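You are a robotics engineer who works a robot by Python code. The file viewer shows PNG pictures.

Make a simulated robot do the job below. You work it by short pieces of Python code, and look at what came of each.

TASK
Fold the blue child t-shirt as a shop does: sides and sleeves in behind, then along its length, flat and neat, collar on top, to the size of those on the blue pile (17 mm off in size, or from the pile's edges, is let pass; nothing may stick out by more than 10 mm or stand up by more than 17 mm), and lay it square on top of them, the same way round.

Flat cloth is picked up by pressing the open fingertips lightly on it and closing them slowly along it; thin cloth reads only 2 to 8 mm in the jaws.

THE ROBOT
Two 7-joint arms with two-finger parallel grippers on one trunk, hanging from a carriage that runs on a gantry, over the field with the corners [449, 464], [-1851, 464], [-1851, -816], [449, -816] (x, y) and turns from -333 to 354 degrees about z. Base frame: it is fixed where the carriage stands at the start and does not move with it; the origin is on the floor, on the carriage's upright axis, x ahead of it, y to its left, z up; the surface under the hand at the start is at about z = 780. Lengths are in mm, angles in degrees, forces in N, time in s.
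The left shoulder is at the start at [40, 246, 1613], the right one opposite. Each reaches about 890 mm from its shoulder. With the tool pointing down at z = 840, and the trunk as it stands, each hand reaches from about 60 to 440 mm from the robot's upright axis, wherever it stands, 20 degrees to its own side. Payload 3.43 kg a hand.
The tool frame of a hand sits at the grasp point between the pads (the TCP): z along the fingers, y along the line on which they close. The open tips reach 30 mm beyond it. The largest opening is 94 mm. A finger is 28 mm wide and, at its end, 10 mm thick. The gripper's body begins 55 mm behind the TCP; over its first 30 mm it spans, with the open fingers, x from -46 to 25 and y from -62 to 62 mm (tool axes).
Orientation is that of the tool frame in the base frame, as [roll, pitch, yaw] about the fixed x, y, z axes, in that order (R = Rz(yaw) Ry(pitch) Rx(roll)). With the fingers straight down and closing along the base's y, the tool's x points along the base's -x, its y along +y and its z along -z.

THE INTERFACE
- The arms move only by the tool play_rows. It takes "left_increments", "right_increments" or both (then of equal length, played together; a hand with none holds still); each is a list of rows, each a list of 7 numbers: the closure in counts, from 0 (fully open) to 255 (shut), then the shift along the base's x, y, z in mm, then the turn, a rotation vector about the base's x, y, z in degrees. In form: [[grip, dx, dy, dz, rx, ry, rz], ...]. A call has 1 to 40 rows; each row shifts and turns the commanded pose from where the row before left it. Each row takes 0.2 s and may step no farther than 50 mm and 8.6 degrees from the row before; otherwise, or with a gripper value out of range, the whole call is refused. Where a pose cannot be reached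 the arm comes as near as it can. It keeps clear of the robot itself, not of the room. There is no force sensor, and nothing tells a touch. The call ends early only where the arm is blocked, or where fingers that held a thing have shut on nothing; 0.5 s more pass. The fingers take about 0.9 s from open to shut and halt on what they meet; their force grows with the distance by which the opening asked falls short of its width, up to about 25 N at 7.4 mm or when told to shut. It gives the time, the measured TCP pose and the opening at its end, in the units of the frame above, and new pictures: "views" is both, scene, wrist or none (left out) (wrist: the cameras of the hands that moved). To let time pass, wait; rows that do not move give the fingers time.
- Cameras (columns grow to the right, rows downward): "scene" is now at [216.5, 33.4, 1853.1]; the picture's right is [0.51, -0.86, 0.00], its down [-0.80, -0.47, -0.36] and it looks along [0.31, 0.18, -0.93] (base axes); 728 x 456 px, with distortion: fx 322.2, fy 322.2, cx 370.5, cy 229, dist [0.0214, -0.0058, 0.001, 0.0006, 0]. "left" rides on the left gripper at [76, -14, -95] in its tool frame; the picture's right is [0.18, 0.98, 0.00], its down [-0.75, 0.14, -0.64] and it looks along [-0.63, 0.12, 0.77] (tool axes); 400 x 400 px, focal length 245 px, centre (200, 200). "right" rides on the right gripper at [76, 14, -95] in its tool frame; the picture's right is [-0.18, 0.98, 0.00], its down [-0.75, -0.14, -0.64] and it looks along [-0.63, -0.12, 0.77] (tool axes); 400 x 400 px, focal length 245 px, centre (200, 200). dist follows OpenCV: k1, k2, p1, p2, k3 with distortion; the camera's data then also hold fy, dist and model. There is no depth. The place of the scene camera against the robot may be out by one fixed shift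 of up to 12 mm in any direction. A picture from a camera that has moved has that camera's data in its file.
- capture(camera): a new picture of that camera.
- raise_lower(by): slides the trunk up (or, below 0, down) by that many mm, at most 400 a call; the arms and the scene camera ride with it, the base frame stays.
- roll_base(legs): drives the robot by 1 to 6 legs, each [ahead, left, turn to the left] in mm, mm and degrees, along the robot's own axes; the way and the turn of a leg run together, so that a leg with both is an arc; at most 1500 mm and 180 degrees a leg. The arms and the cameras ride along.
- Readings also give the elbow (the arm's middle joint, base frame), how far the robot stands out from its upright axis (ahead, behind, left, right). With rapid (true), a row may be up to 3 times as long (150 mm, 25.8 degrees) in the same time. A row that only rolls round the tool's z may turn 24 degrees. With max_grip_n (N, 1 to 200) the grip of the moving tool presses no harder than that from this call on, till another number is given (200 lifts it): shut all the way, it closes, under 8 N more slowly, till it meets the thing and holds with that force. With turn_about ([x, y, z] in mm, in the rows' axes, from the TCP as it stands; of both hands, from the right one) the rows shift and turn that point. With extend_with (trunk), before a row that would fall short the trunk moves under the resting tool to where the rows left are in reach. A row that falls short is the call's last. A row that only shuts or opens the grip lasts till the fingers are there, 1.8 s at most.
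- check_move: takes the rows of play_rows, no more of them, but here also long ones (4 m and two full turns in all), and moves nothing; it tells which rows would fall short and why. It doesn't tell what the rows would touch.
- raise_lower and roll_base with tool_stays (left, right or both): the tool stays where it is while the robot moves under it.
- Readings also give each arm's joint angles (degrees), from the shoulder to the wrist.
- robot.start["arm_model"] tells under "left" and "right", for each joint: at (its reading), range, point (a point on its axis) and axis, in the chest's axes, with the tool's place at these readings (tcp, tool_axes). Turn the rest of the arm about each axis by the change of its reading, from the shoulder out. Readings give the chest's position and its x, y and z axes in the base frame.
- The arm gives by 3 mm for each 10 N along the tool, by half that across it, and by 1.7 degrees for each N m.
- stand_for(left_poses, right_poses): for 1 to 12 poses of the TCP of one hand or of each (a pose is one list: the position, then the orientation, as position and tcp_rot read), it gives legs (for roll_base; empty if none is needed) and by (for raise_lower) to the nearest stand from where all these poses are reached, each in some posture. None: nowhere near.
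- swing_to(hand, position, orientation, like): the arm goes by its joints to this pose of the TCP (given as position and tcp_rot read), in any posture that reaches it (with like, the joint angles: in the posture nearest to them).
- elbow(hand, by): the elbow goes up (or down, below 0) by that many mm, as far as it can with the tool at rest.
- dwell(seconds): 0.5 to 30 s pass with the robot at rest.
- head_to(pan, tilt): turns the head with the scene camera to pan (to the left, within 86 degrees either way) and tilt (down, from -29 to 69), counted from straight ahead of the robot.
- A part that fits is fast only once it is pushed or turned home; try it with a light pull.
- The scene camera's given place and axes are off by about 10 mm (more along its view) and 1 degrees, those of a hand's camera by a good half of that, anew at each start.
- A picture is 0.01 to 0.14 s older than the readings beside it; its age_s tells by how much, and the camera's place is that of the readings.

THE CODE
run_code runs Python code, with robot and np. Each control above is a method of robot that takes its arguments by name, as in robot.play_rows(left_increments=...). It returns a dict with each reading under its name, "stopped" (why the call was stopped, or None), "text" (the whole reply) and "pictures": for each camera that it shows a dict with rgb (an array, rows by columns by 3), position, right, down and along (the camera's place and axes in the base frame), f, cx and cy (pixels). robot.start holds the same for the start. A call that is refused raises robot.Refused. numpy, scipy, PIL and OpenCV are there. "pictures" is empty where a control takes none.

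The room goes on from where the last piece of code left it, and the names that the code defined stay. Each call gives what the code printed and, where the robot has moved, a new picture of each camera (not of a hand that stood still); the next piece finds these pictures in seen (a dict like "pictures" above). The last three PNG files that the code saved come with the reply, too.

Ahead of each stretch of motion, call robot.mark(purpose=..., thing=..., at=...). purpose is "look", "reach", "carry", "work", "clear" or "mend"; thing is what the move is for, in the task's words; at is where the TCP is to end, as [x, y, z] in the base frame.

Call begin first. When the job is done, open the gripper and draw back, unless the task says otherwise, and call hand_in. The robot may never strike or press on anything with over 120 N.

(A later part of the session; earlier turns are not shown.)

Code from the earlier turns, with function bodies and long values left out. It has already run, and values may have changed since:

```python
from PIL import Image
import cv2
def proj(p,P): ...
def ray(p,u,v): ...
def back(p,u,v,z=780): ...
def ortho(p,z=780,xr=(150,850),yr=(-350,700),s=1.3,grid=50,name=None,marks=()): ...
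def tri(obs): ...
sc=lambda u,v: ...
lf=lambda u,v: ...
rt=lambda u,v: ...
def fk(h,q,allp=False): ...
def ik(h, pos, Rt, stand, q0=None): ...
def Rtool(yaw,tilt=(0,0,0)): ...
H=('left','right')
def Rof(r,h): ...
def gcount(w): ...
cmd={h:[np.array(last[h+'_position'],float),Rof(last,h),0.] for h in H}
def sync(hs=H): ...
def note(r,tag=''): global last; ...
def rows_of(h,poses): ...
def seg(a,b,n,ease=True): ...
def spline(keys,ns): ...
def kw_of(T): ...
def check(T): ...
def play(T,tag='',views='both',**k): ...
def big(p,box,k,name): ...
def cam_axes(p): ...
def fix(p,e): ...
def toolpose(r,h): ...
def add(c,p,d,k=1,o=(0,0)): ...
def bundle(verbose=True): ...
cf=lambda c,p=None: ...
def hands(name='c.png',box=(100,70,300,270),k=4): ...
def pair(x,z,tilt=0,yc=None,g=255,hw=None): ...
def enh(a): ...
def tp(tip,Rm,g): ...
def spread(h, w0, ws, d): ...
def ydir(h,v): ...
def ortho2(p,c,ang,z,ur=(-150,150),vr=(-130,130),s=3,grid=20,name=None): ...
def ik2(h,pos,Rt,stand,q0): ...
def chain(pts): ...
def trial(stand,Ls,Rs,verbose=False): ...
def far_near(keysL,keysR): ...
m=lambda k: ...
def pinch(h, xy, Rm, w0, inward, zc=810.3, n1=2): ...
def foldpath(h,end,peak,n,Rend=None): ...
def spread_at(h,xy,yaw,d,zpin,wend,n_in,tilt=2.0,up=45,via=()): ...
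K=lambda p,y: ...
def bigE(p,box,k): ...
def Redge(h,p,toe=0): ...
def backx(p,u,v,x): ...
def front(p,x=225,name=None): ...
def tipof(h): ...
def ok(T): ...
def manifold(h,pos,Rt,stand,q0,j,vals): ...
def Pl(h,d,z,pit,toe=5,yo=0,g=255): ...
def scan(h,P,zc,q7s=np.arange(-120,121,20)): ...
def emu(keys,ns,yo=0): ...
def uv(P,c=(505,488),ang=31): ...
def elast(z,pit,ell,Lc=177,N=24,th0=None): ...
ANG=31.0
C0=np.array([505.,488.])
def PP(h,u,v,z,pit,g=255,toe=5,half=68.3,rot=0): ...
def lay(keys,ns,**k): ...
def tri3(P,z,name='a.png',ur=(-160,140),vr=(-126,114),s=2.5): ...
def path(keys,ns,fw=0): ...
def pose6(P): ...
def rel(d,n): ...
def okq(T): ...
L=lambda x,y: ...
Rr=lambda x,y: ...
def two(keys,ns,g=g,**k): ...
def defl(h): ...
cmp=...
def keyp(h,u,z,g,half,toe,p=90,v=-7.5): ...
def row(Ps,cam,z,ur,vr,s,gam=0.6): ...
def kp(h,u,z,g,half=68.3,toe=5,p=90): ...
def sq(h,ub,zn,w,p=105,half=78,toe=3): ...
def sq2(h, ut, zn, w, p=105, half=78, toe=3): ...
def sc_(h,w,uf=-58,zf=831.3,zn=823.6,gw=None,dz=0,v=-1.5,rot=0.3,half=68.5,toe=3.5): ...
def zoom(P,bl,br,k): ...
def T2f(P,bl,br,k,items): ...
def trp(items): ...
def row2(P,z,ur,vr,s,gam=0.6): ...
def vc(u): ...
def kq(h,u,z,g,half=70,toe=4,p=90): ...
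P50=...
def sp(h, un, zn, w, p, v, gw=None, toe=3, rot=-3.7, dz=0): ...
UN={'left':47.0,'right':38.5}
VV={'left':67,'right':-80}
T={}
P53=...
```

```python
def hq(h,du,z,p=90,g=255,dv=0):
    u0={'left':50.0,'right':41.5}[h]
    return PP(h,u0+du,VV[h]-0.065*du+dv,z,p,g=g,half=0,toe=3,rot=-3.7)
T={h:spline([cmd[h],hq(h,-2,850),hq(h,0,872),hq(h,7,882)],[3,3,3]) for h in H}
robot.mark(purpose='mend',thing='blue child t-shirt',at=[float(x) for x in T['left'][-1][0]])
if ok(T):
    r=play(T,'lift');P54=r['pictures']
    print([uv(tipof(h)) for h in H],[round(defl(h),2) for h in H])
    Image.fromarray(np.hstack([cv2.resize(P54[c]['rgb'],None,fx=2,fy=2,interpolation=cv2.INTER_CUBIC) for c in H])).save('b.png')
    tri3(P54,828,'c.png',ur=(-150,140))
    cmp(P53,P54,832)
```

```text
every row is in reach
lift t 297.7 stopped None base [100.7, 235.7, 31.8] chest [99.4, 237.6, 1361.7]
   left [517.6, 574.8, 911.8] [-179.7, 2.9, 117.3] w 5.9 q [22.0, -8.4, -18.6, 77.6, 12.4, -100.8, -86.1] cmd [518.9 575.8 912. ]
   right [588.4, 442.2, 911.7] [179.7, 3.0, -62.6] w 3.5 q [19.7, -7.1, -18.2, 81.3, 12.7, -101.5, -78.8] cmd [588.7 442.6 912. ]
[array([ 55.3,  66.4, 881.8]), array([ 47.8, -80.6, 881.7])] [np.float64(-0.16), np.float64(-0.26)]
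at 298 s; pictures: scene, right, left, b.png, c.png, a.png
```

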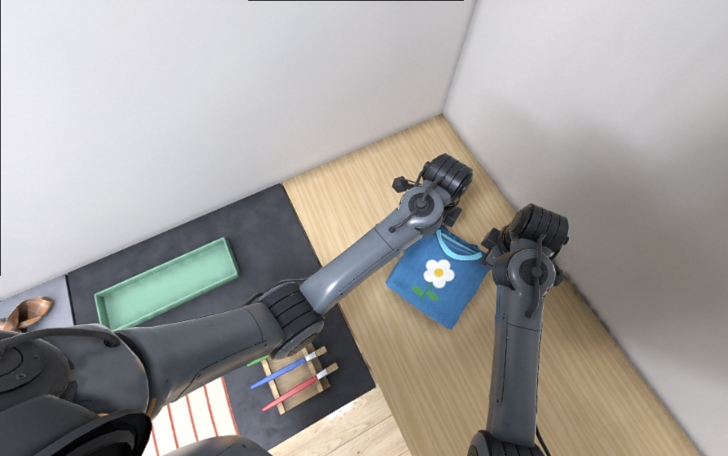

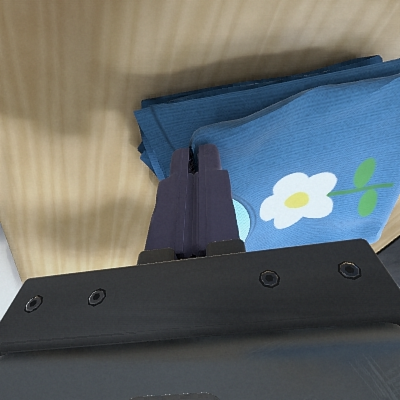

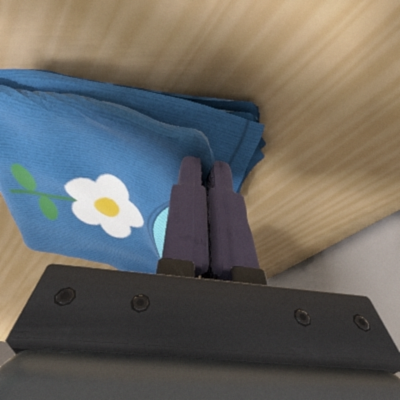

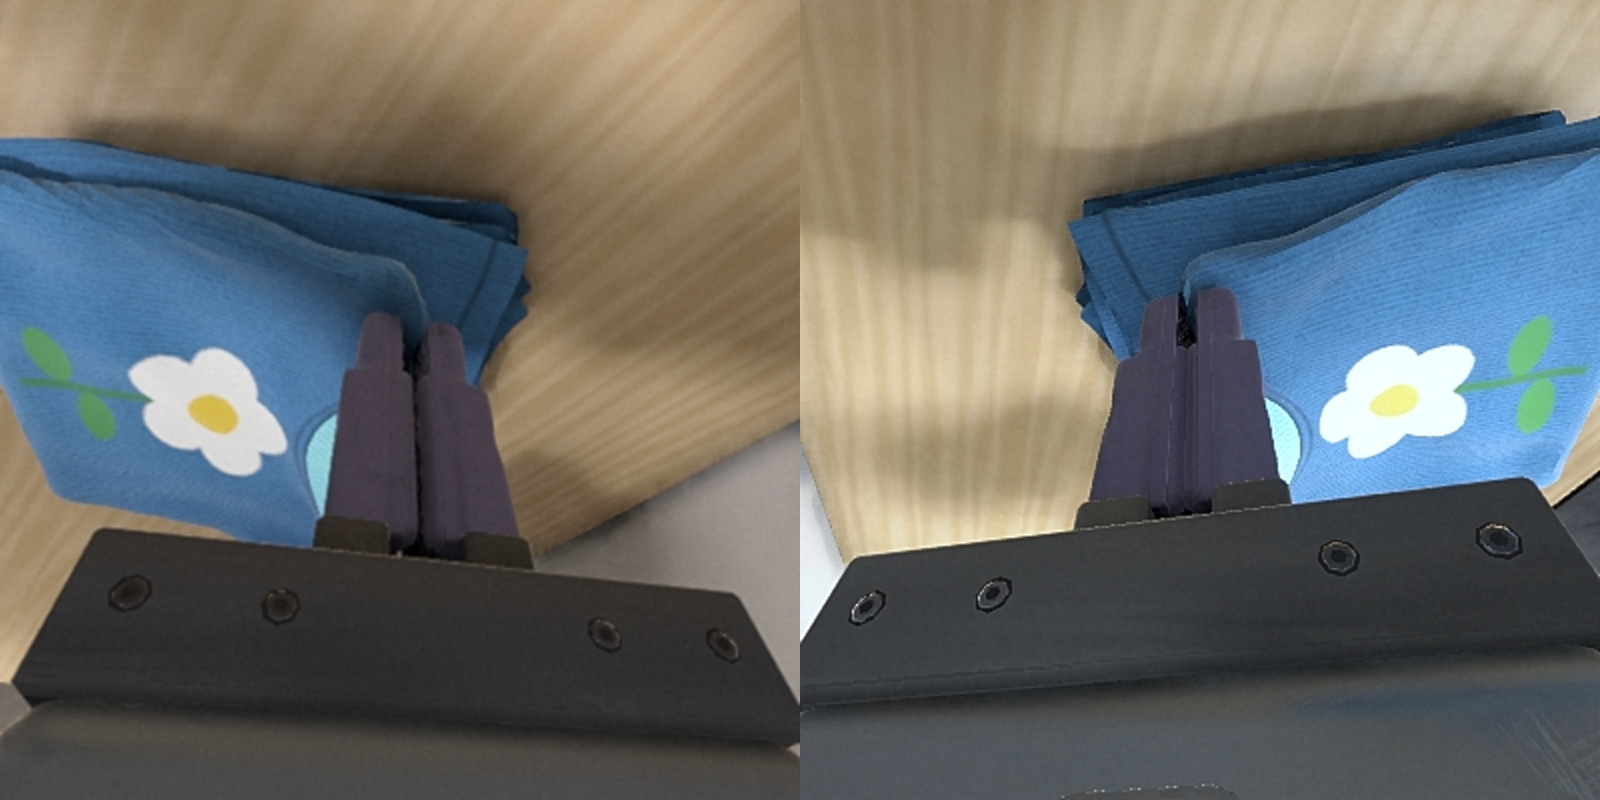

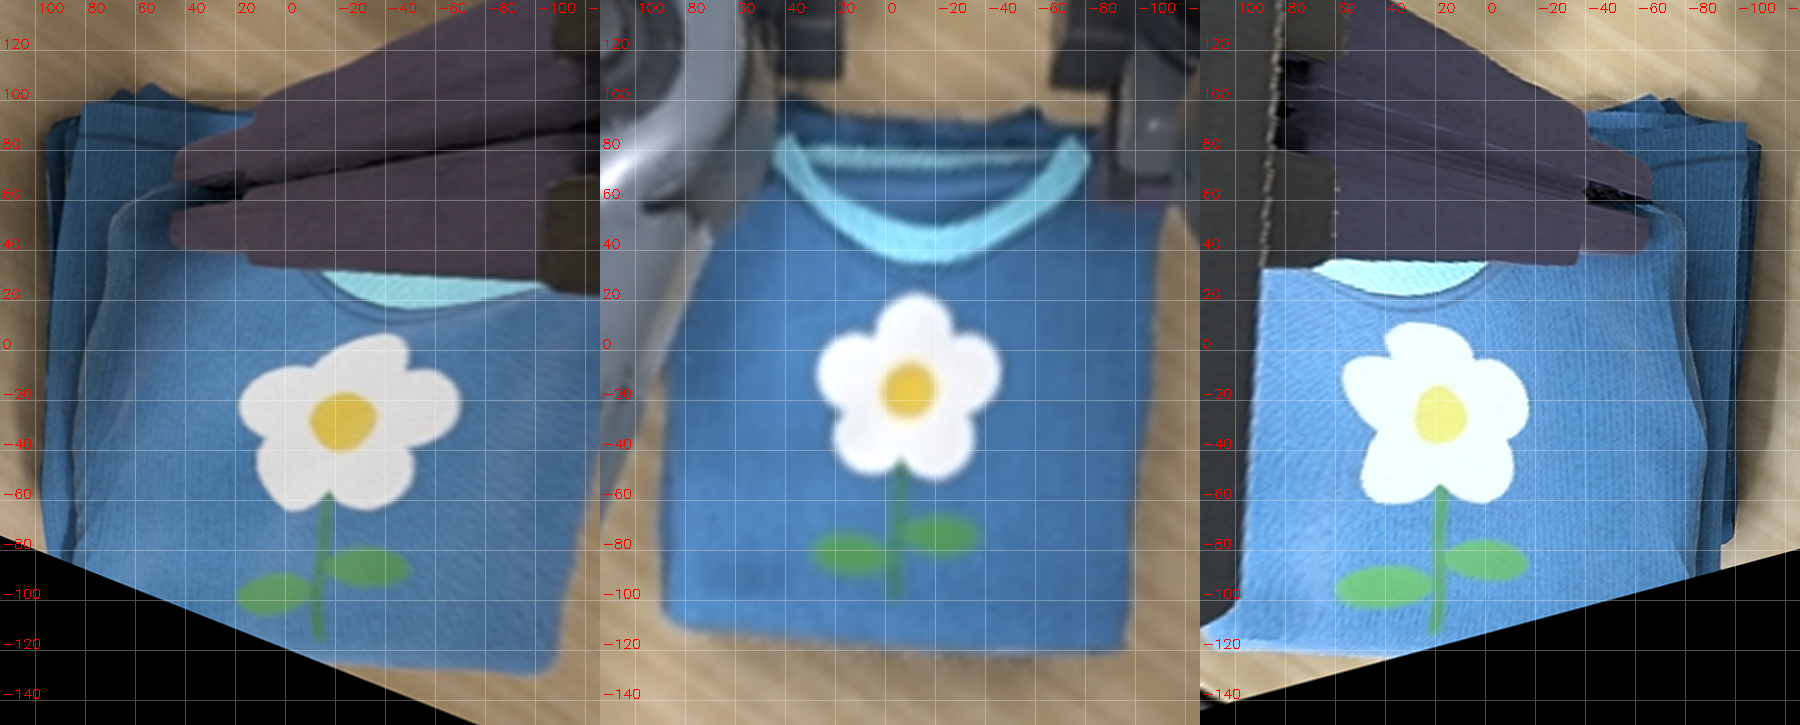

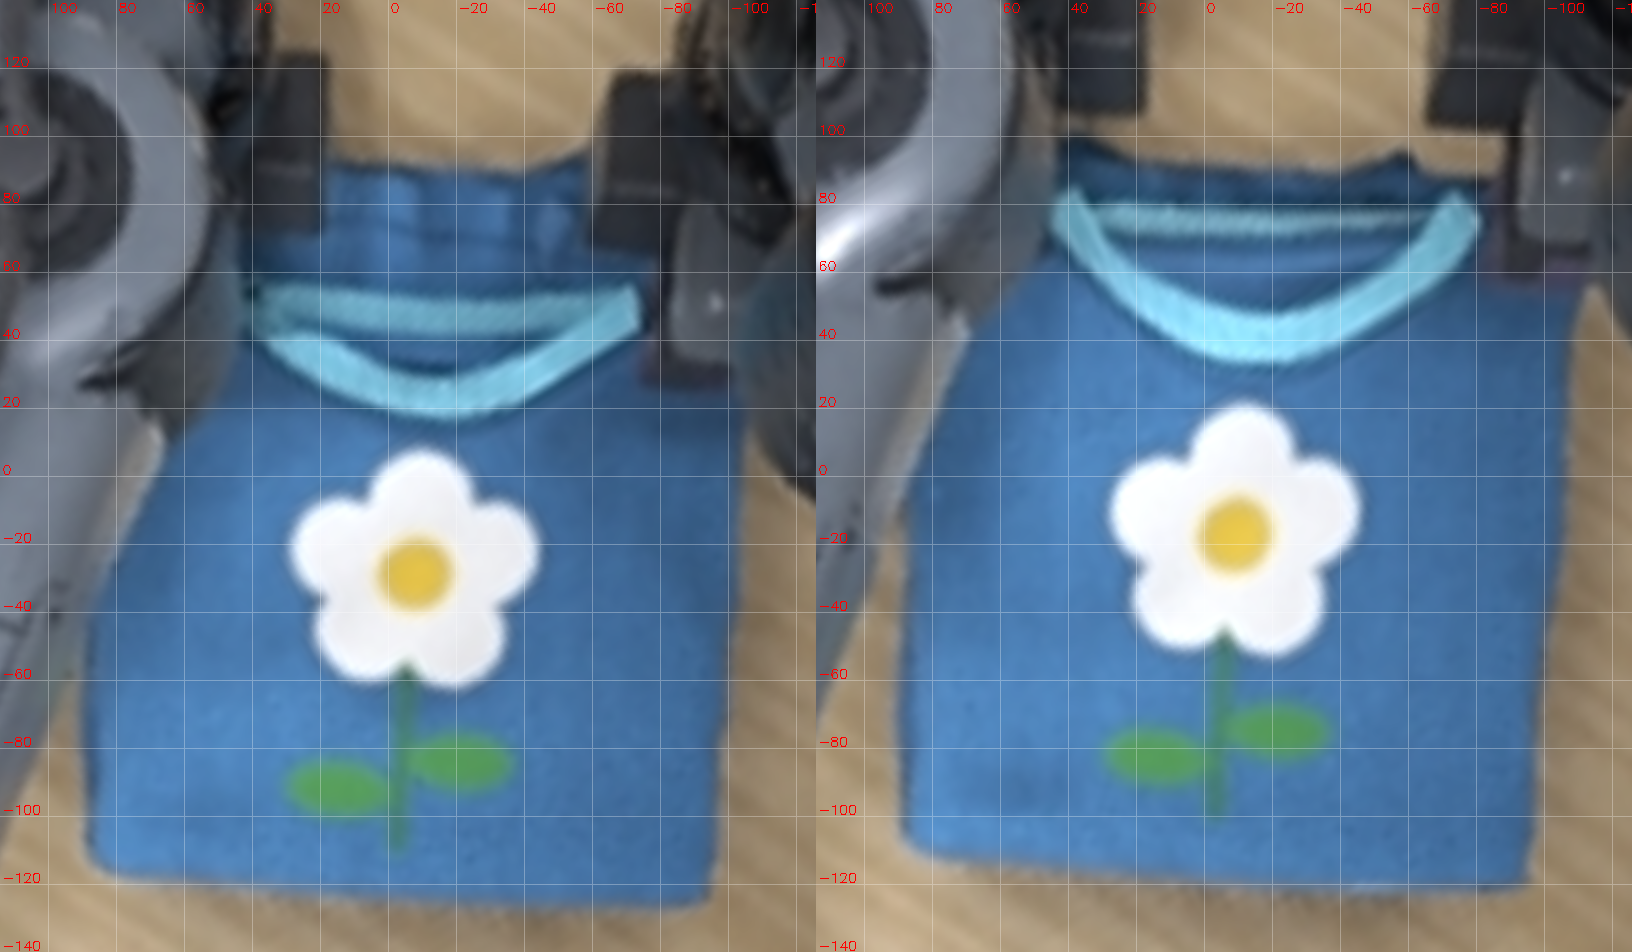

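```python
T={h:spline([cmd[h],hq(h,15,880),hq(h,20,863),hq(h,22,843)],[3,3,3]) for h in H}
robot.mark(purpose='mend',thing='blue child t-shirt',at=[float(x) for x in T['left'][-1][0]])
if ok(T):
    r=play(T,'fwd');P55=r['pictures']
    print([uv(tipof(h)) for h in H],[round(defl(h),2) for h in H])
    Image.fromarray(np.hstack([cv2.resize(P55[c]['rgb'],None,fx=2,fy=2,interpolation=cv2.INTER_CUBIC) for c in H])).save('b.png')
    tri3(P55,828,'c.png',ur=(-150,140))
    cmp(P50,P55,838)
```

```text
every row is in reach
fwd t 300.2 stopped None base [100.7, 235.7, 31.8] chest [99.5, 237.6, 1361.7]
   left [531.3, 581.2, 873.4] [-179.7, 2.9, 117.3] w 5.9 q [24.1, -10.0, -16.2, 68.0, 11.0, -93.5, -86.4] cmd [532.2 582.7 873. ]
   right [601.6, 449.1, 872.8] [179.7, 3.0, -62.6] w 3.5 q [21.4, -8.6, -15.6, 72.2, 11.3, -94.4, -79.5] cmd [602.1 449.5 873. ]
[array([ 70.3,  64.8, 843.4]), array([ 62.7, -81.5, 842.8])] [np.float64(0.44), np.float64(-0.16)]
at 300 s; pictures: scene, right, left, b.png, c.png, a.png
```

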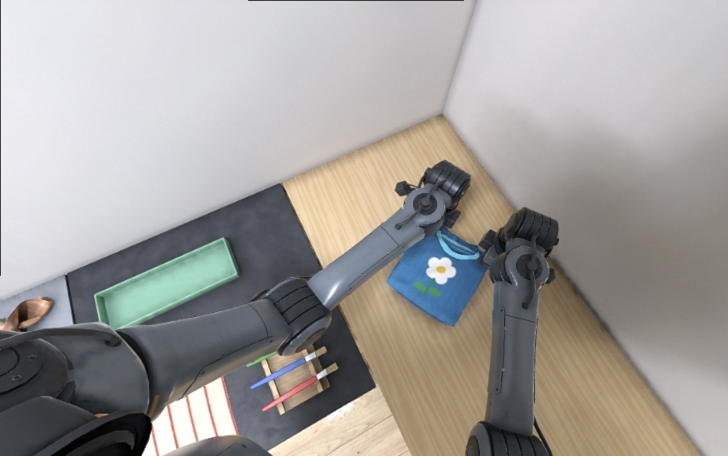

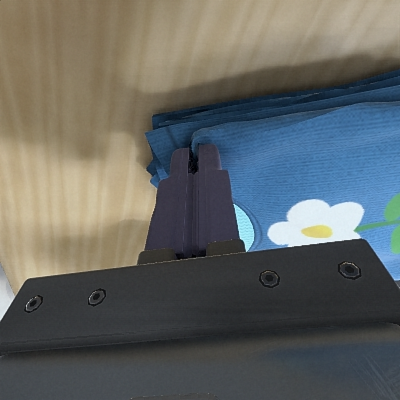

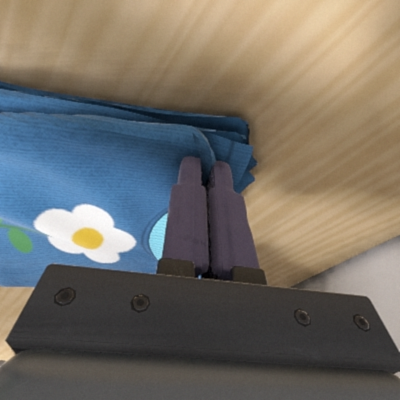

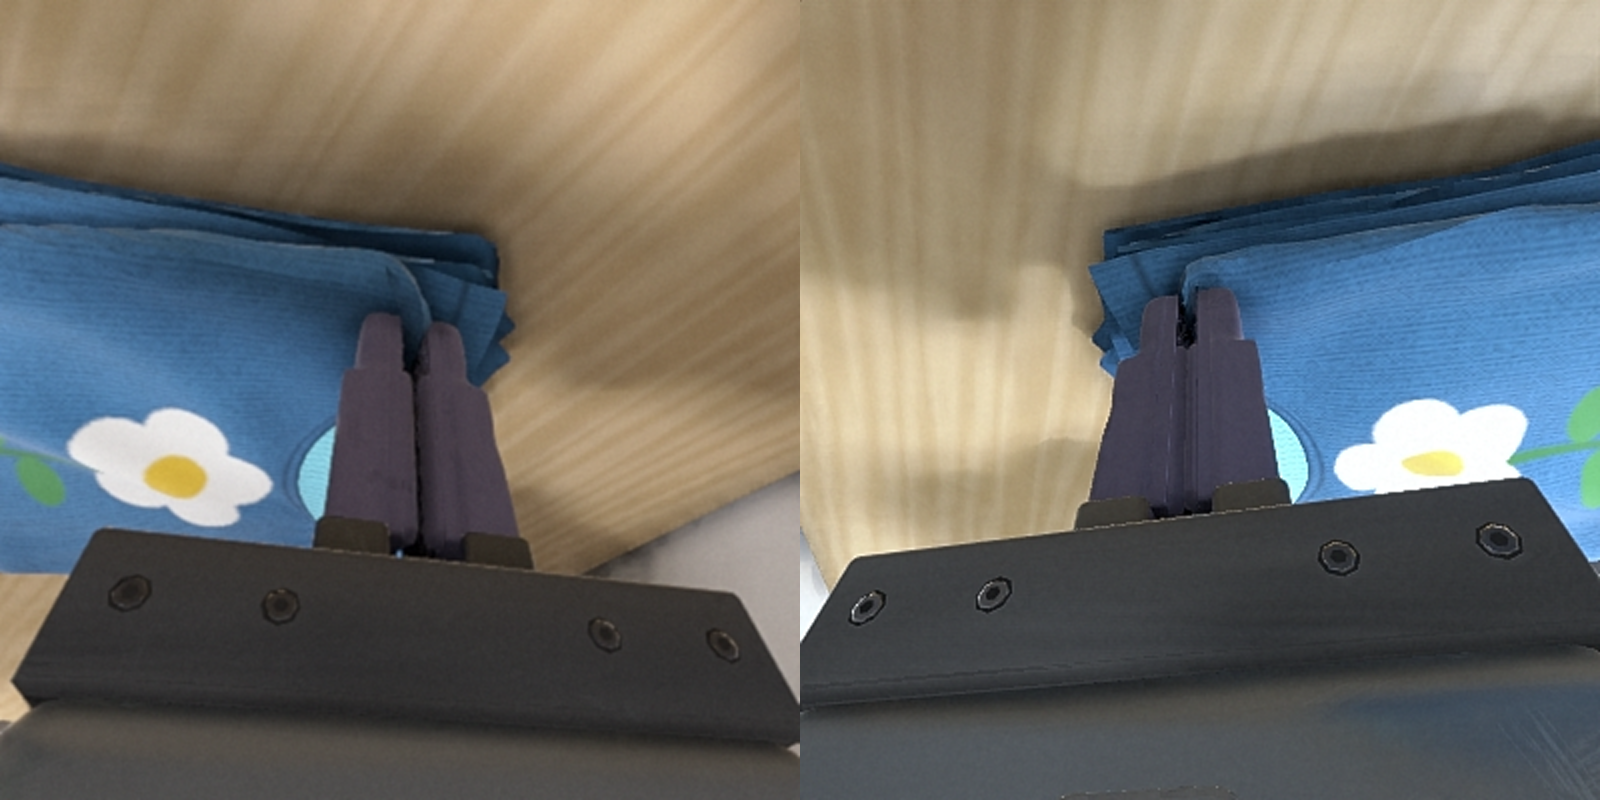

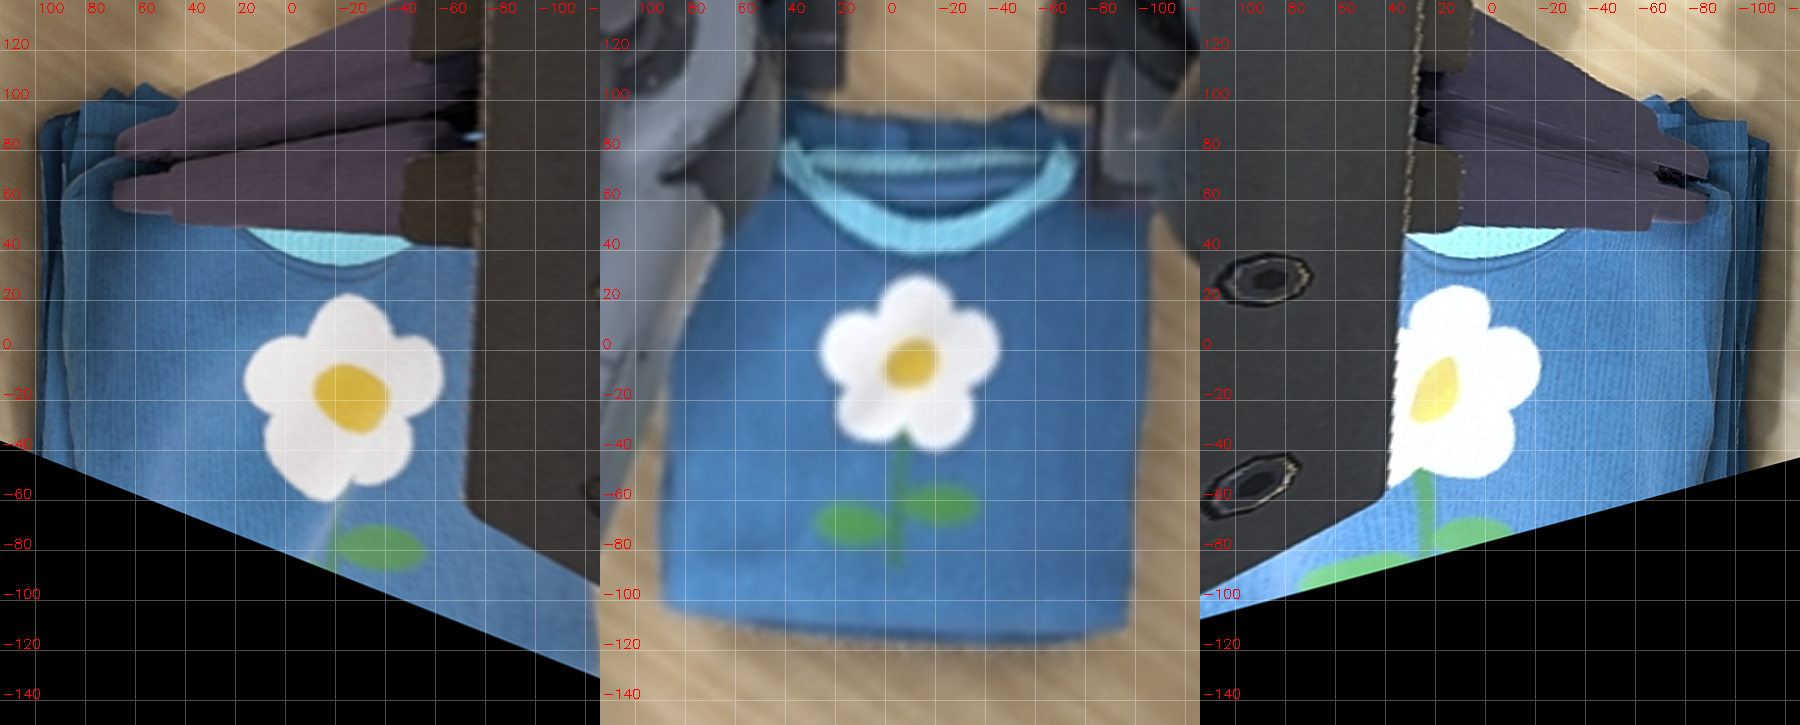

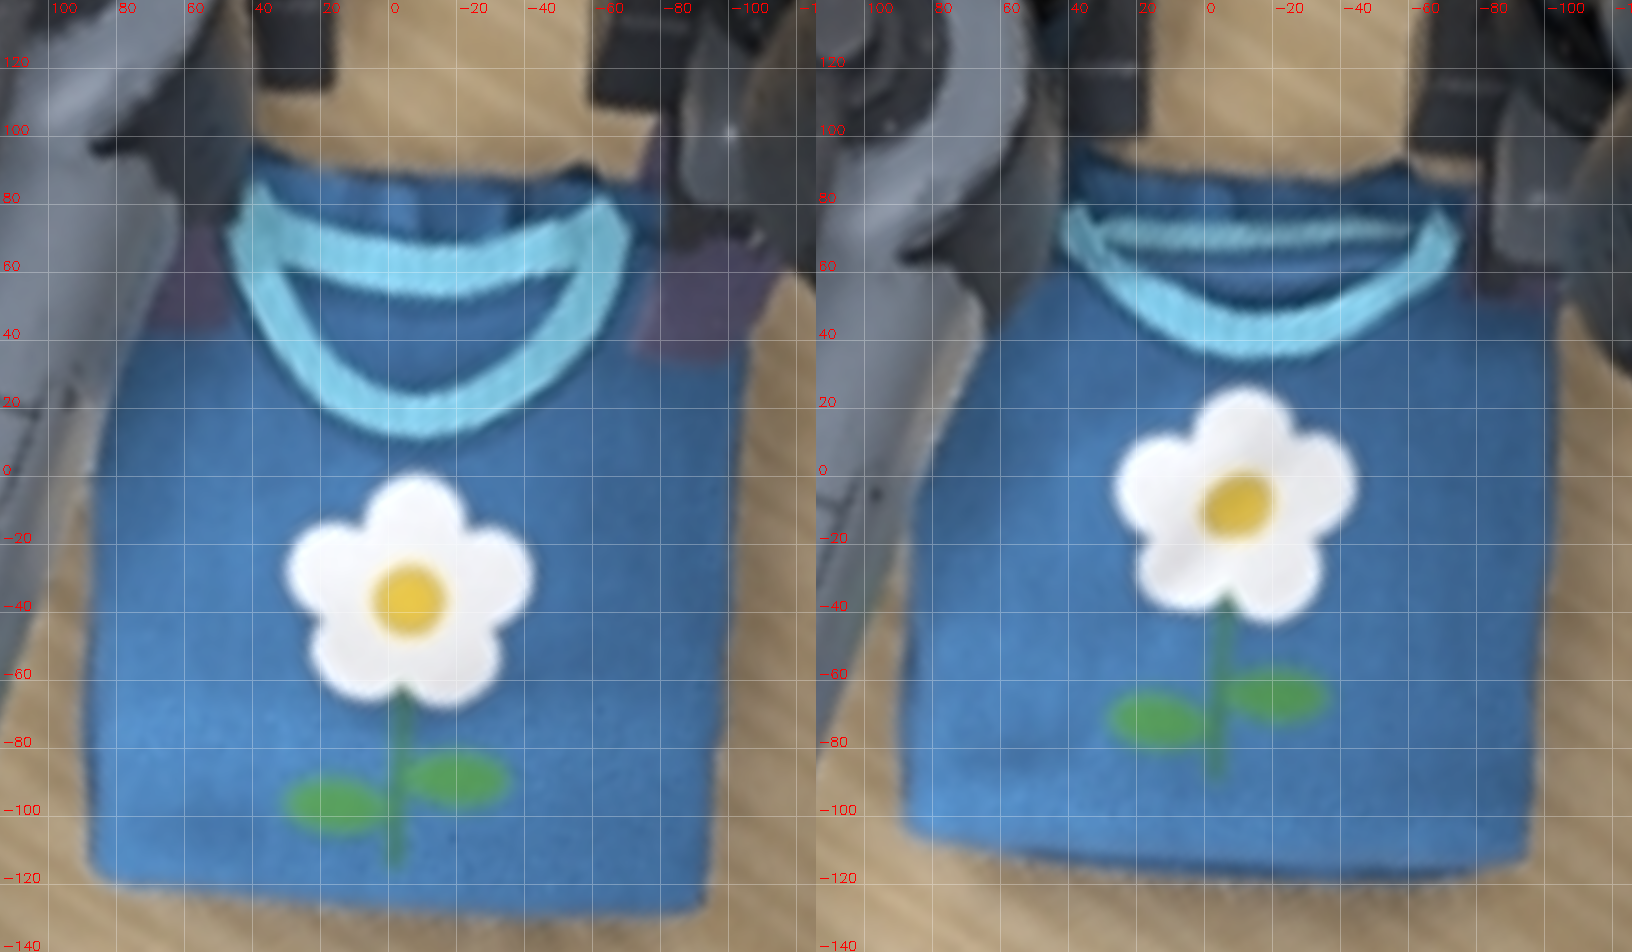

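```python
last_p=P55
def crop(im,box,k): return np.array(Image.fromarray(im).crop(box).resize(((box[2]-box[0])*k,(box[3]-box[1])*k),Image.BICUBIC))
def gam(a,g=0.7): return (255*(a/255.)**g).astype(np.uint8)
Image.fromarray(gam(np.hstack([crop(P55['left']['rgb'],(160,105,270,215),8),crop(P55['right']['rgb'],(135,105,245,215),8)]))).save('a.png')
Image.fromarray(gam(np.hstack([crop(P53['left']['rgb'],(160,105,270,215),8),crop(P53['right']['rgb'],(135,105,245,215),8)]))).save('b.png')
Image.fromarray(np.hstack([ortho2(cf('scene',P['scene']),C0,ANG,845,ur=(10,120),vr=(-110,80),s=4.5,grid=20) for P in (P53,P55)])).save('c.png')
```

```text
at 300 s; pictures: a.png, b.png, c.png
```

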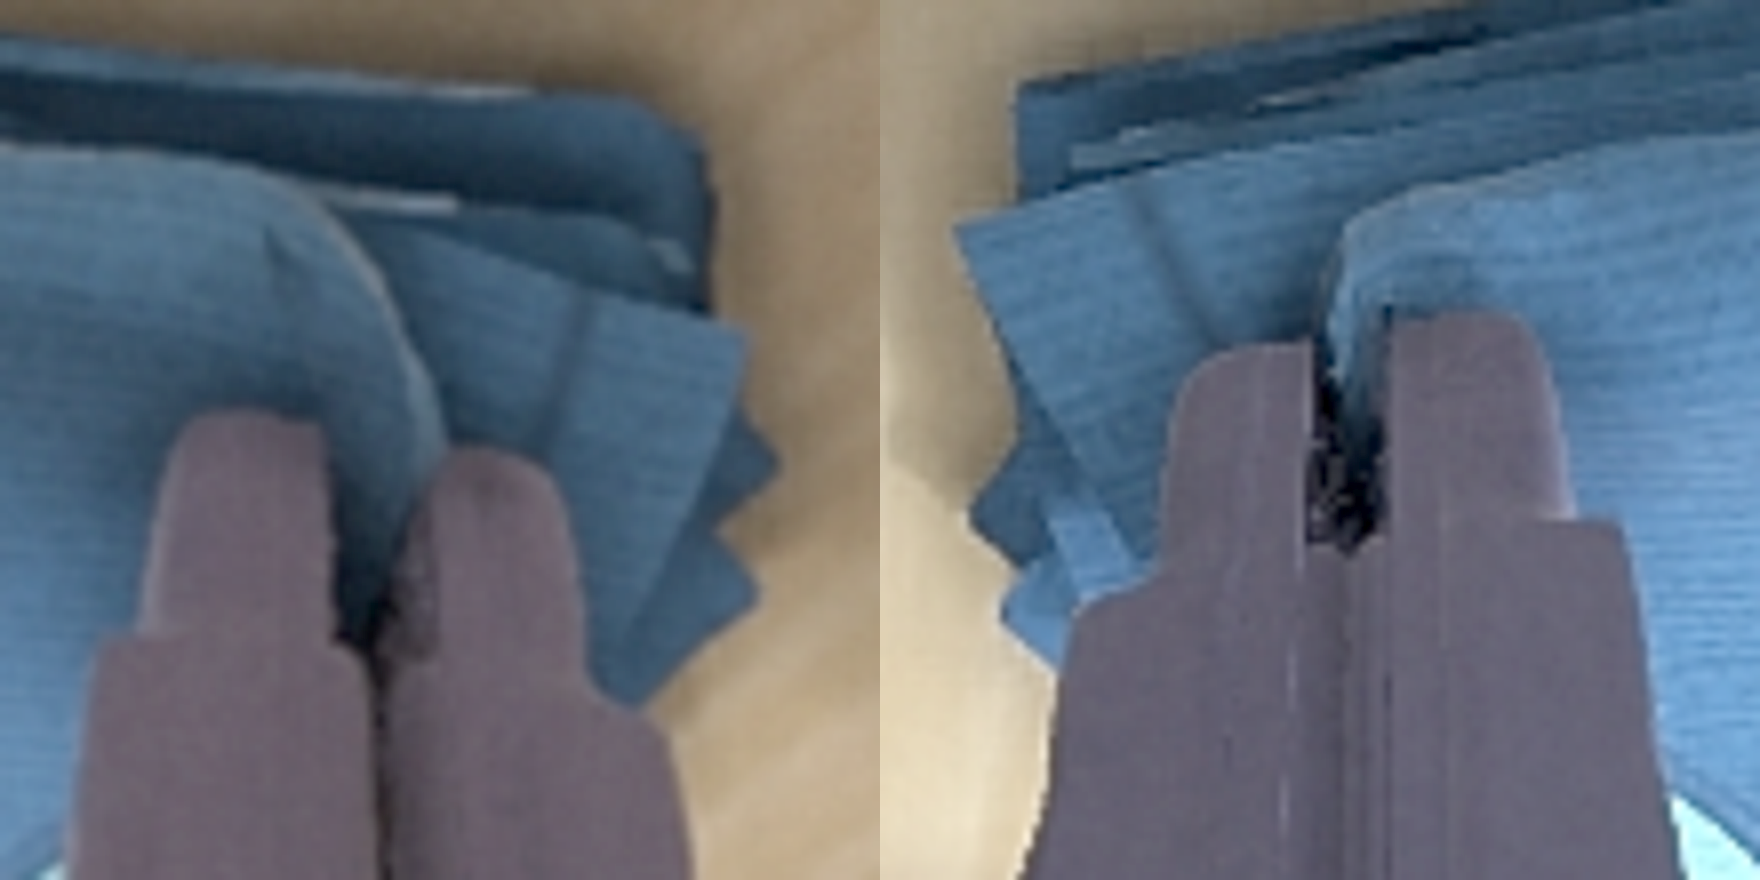

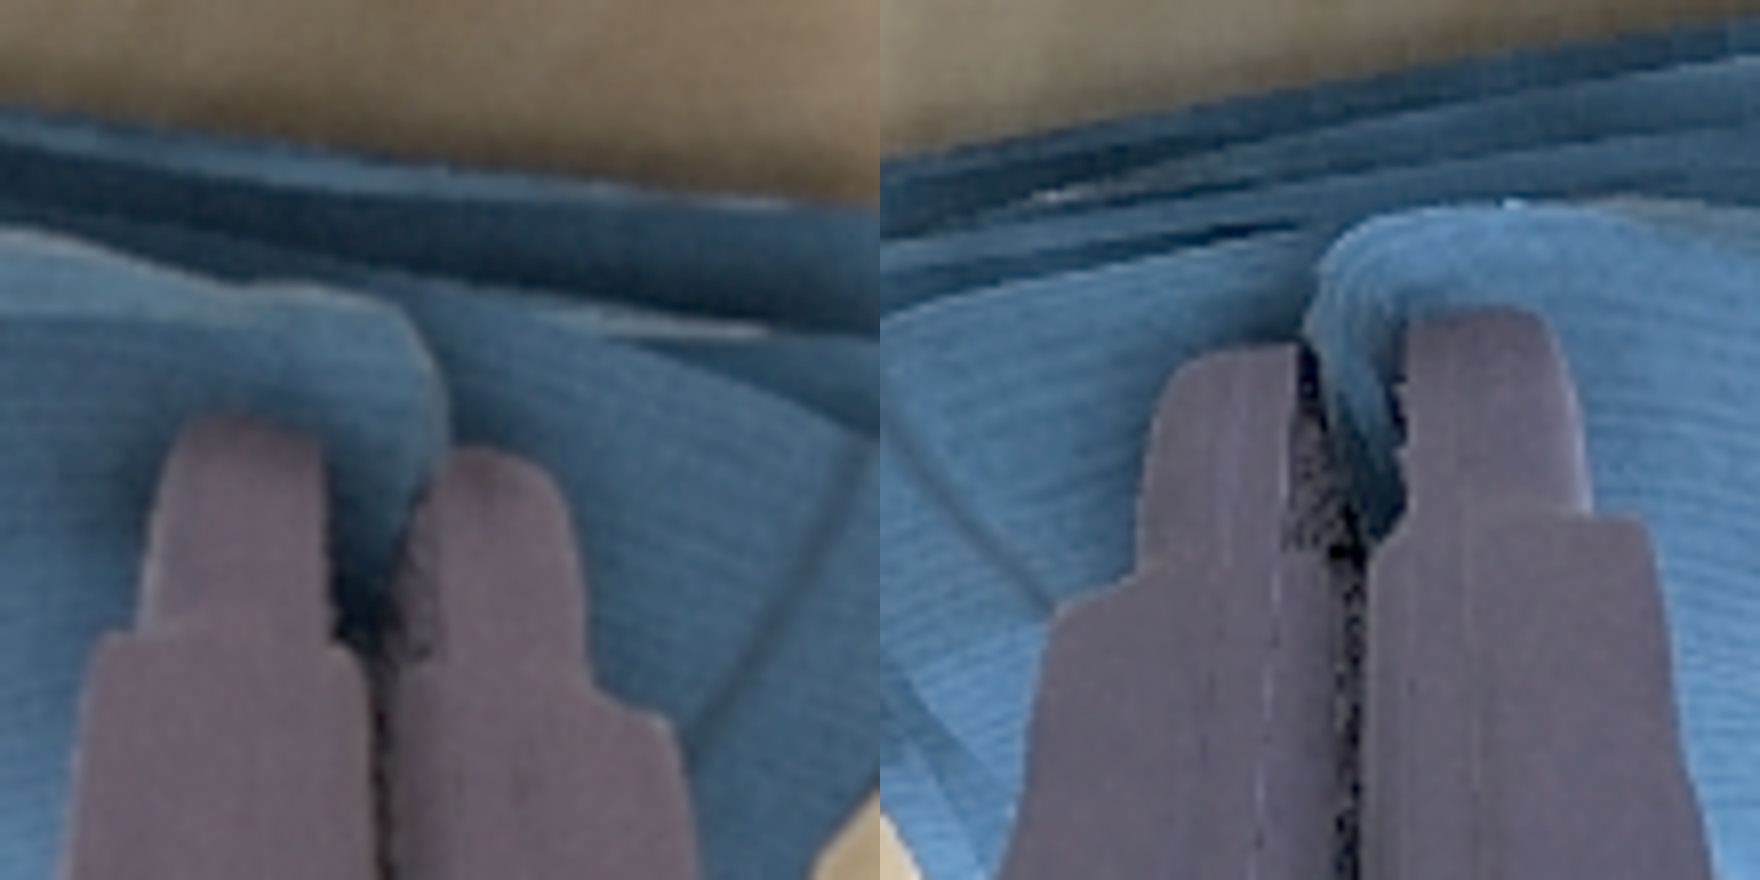

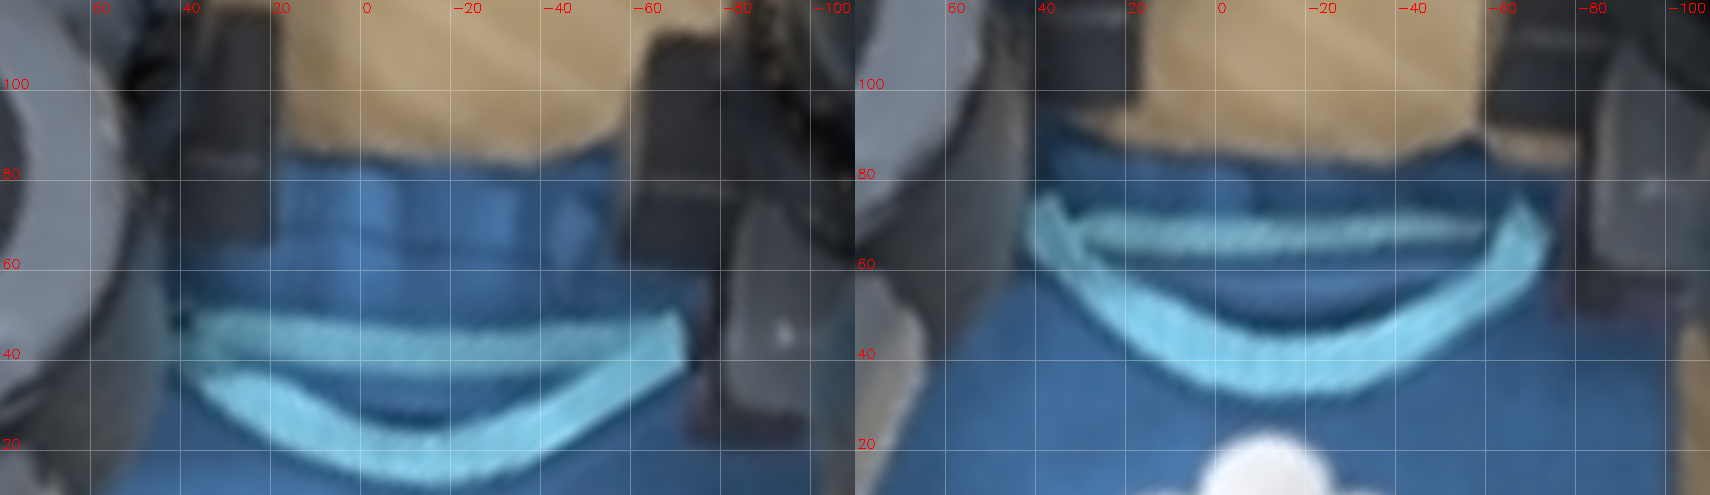

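```python
T={}
for h in H:
    u0={'left':50.0,'right':41.5}[h];un=u0+22.5-3;v=VV[h]-0.065*22.5
    rows=seg(cmd[h],hq(h,22.5,834),2)
    ws=[8,16,25,34,43,48,48]
    wpos=[6,7,13,21,30,39,46]
    for i,(w,wp) in enumerate(zip(ws,wpos)):
        rows.append(sp(h,un,834,wp,90-3*(i+1)/7,v,gw=gcount(w)))
    rows+=seg(rows[-1],sp(h,un+2,834,48,87,v,dz=36),4)
    T[h]=rows
robot.mark(purpose='clear',thing='blue child t-shirt',at=[float(x) for x in T['left'][-1][0]])
if ok(T):
    r=play(T,'release');P56=r['pictures']
    print([uv(tipof(h)) for h in H],[round(defl(h),2) for h in H])
    Image.fromarray(np.hstack([cv2.resize(P56[c]['rgb'],None,fx=2,fy=2,interpolation=cv2.INTER_CUBIC) for c in H])).save('b.png')
    tri3(P56,838,'c.png',ur=(-150,140))
    cmp(P50,P56,838)
```

```text
every row is in reach
release t 303.5 stopped None base [100.7, 235.7, 31.8] chest [99.5, 237.6, 1361.7]
   left [549.8, 592.4, 901.2] [177.3, 2.7, 117.2] w 47.8 q [26.5, -9.8, -16.2, 69.0, 10.1, -93.9, -85.5] cmd [551.  594.  901.2]
   right [620.7, 460.0, 900.8] [-177.2, 2.9, -62.3] w 47.5 q [24.0, -8.2, -16.0, 73.2, 10.5, -94.9, -78.6] cmd [620.8 460.9 901.2]
[array([ 93.5,  64.9, 871.3]), array([ 86.3, -82.2, 870.9])] [np.float64(0.03), np.float64(-0.37)]
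at 303 s; pictures: scene, right, left, b.png, c.png, a.png
```

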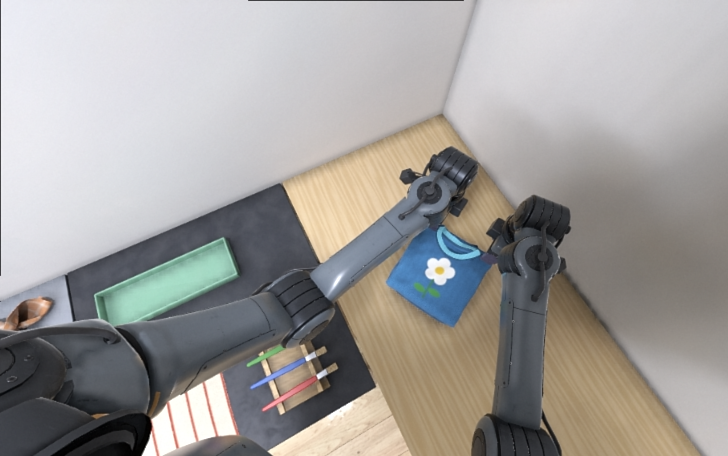

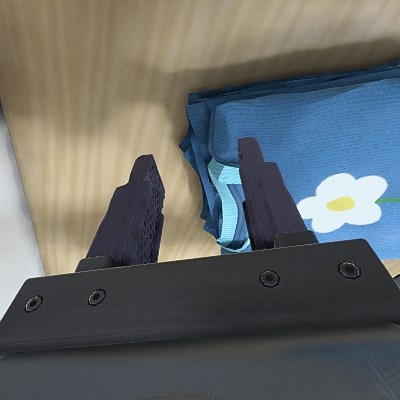

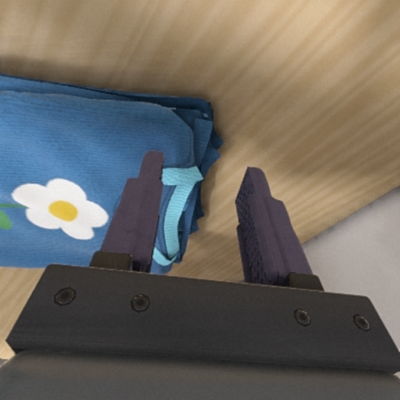

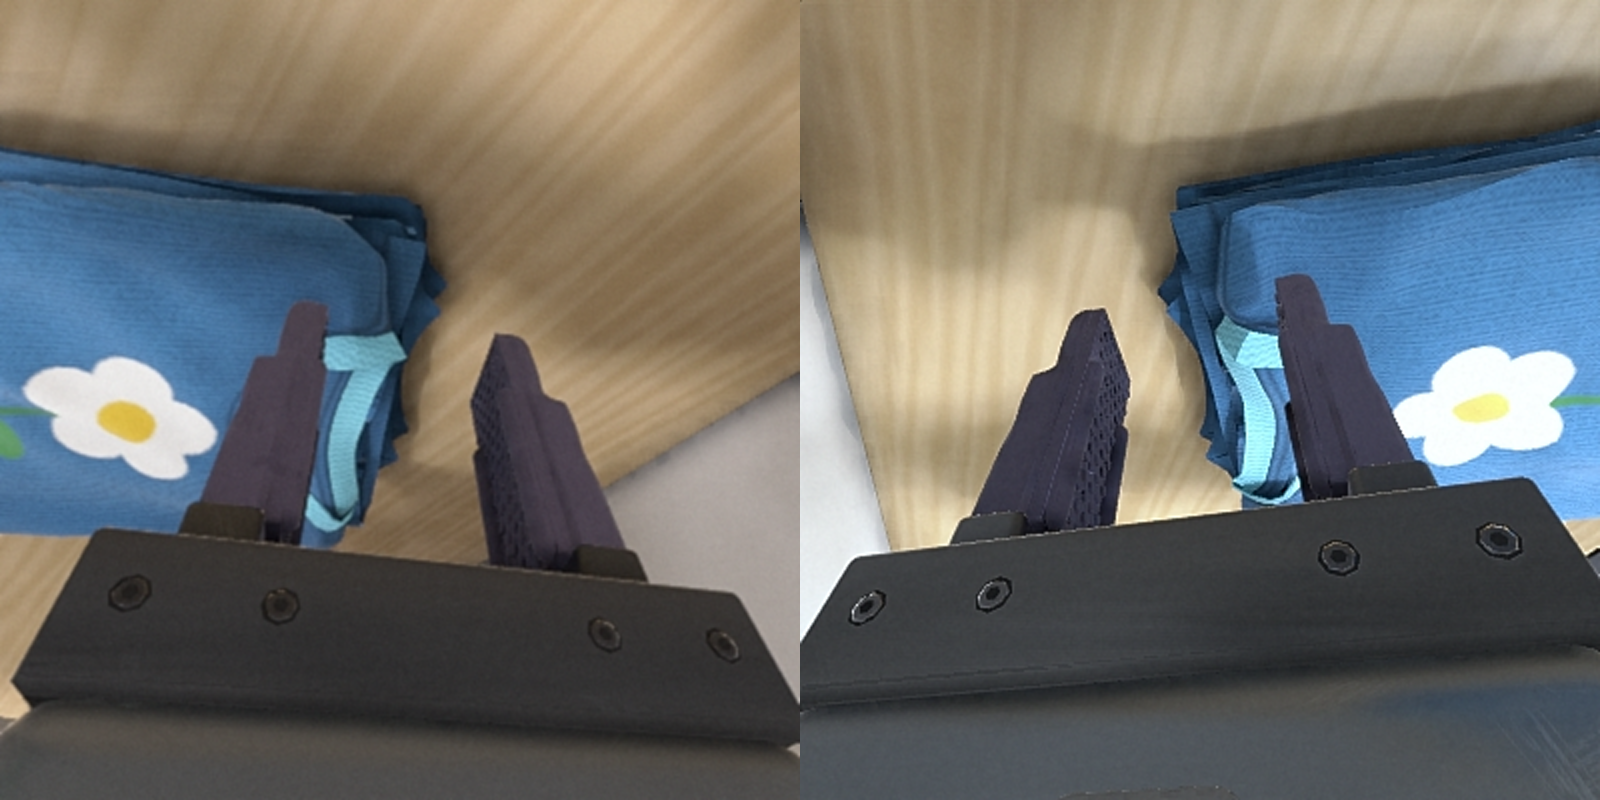

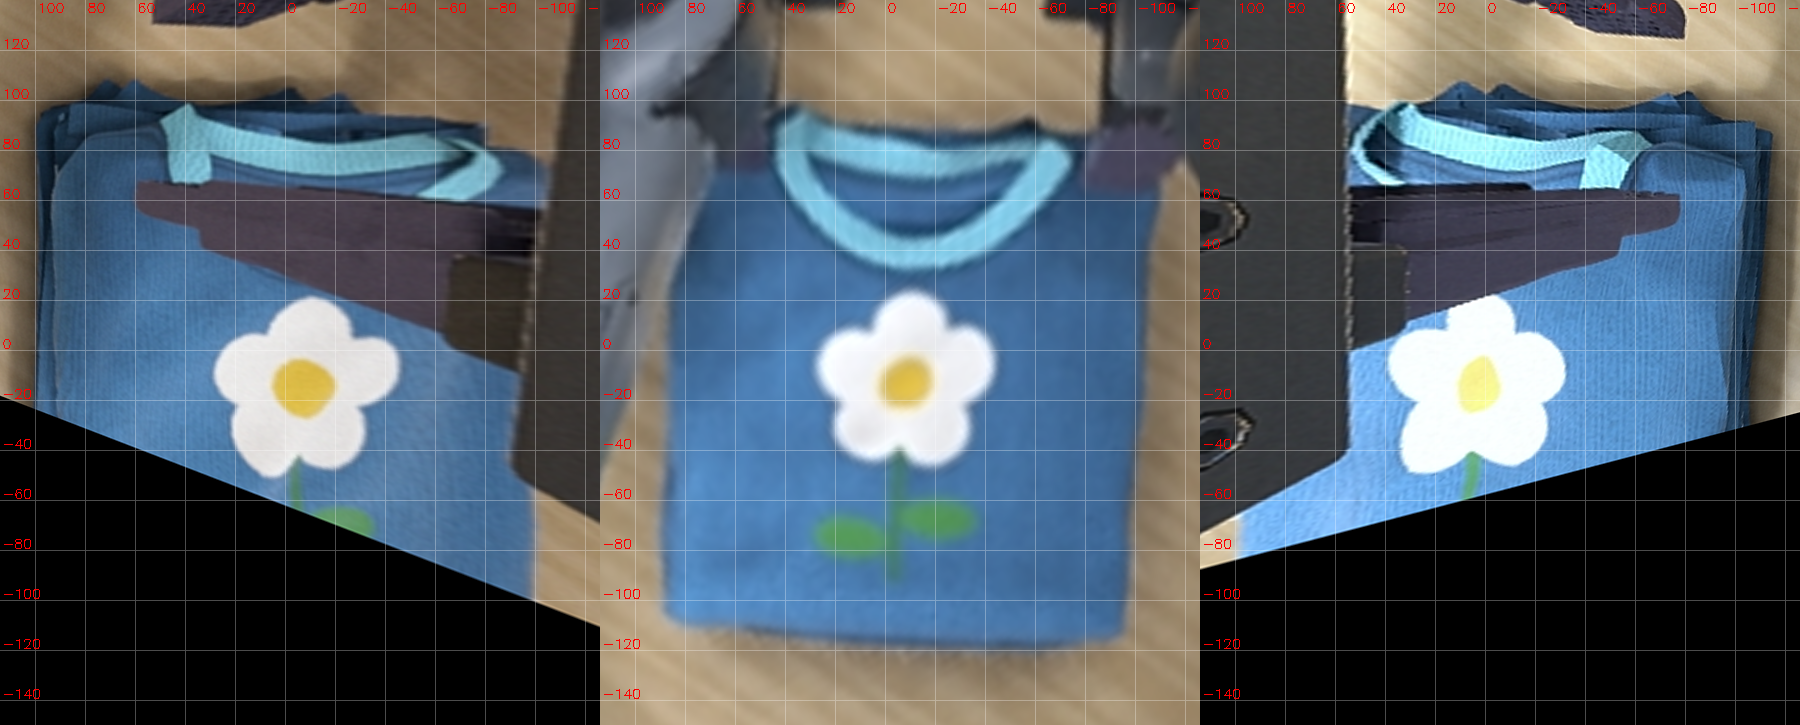

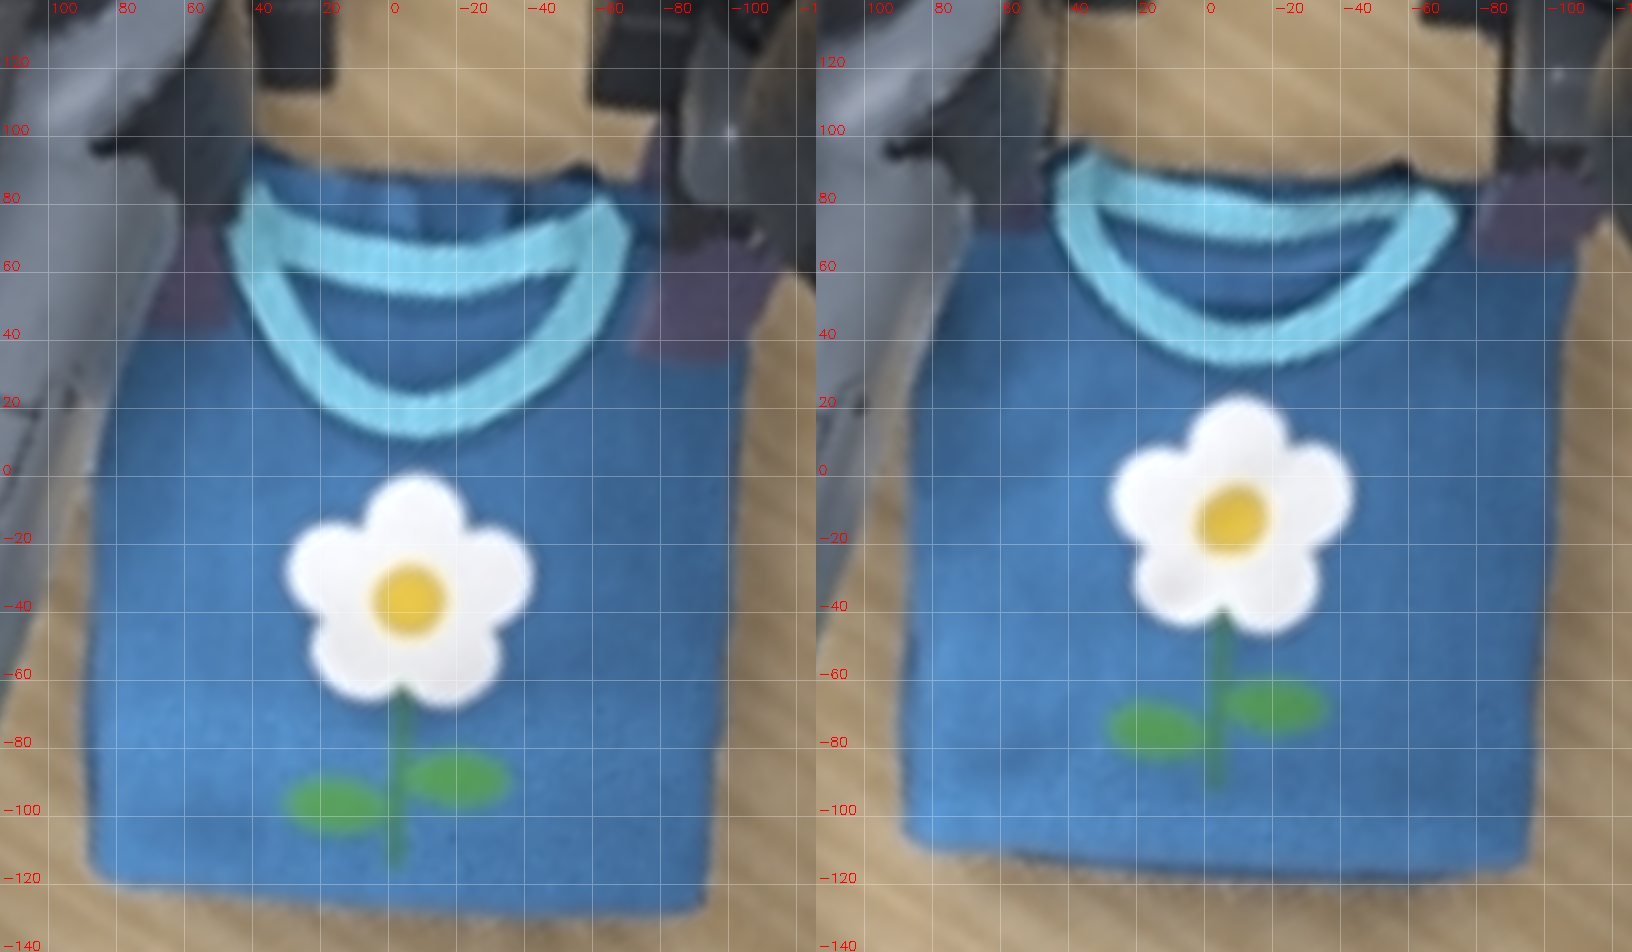

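```python
Image.fromarray(gam(np.hstack([crop(P56['left']['rgb'],(130,90,240,275),6),crop(P56['right']['rgb'],(165,85,275,270),6)]),0.8)).save('a.png')
for nm,z in (('b.png',832),('c.png',850)):
    Image.fromarray(np.vstack([ortho2(cf(c,P56[c]),C0,ANG,z,ur=(40,125),vr=(-115,105),s=5,grid=10) for c in ('left','scene','right')])).save(nm)
for c in ('left','scene','right'): print(c,uv(cf(c,P56[c])['position']))
```

```text
left [ 74.5 154.9 989.2]
scene [-262.6   32.2 1602.9]
right [  62.3 -164.8  991.1]
at 303 s; pictures: a.png, b.png, c.png
```

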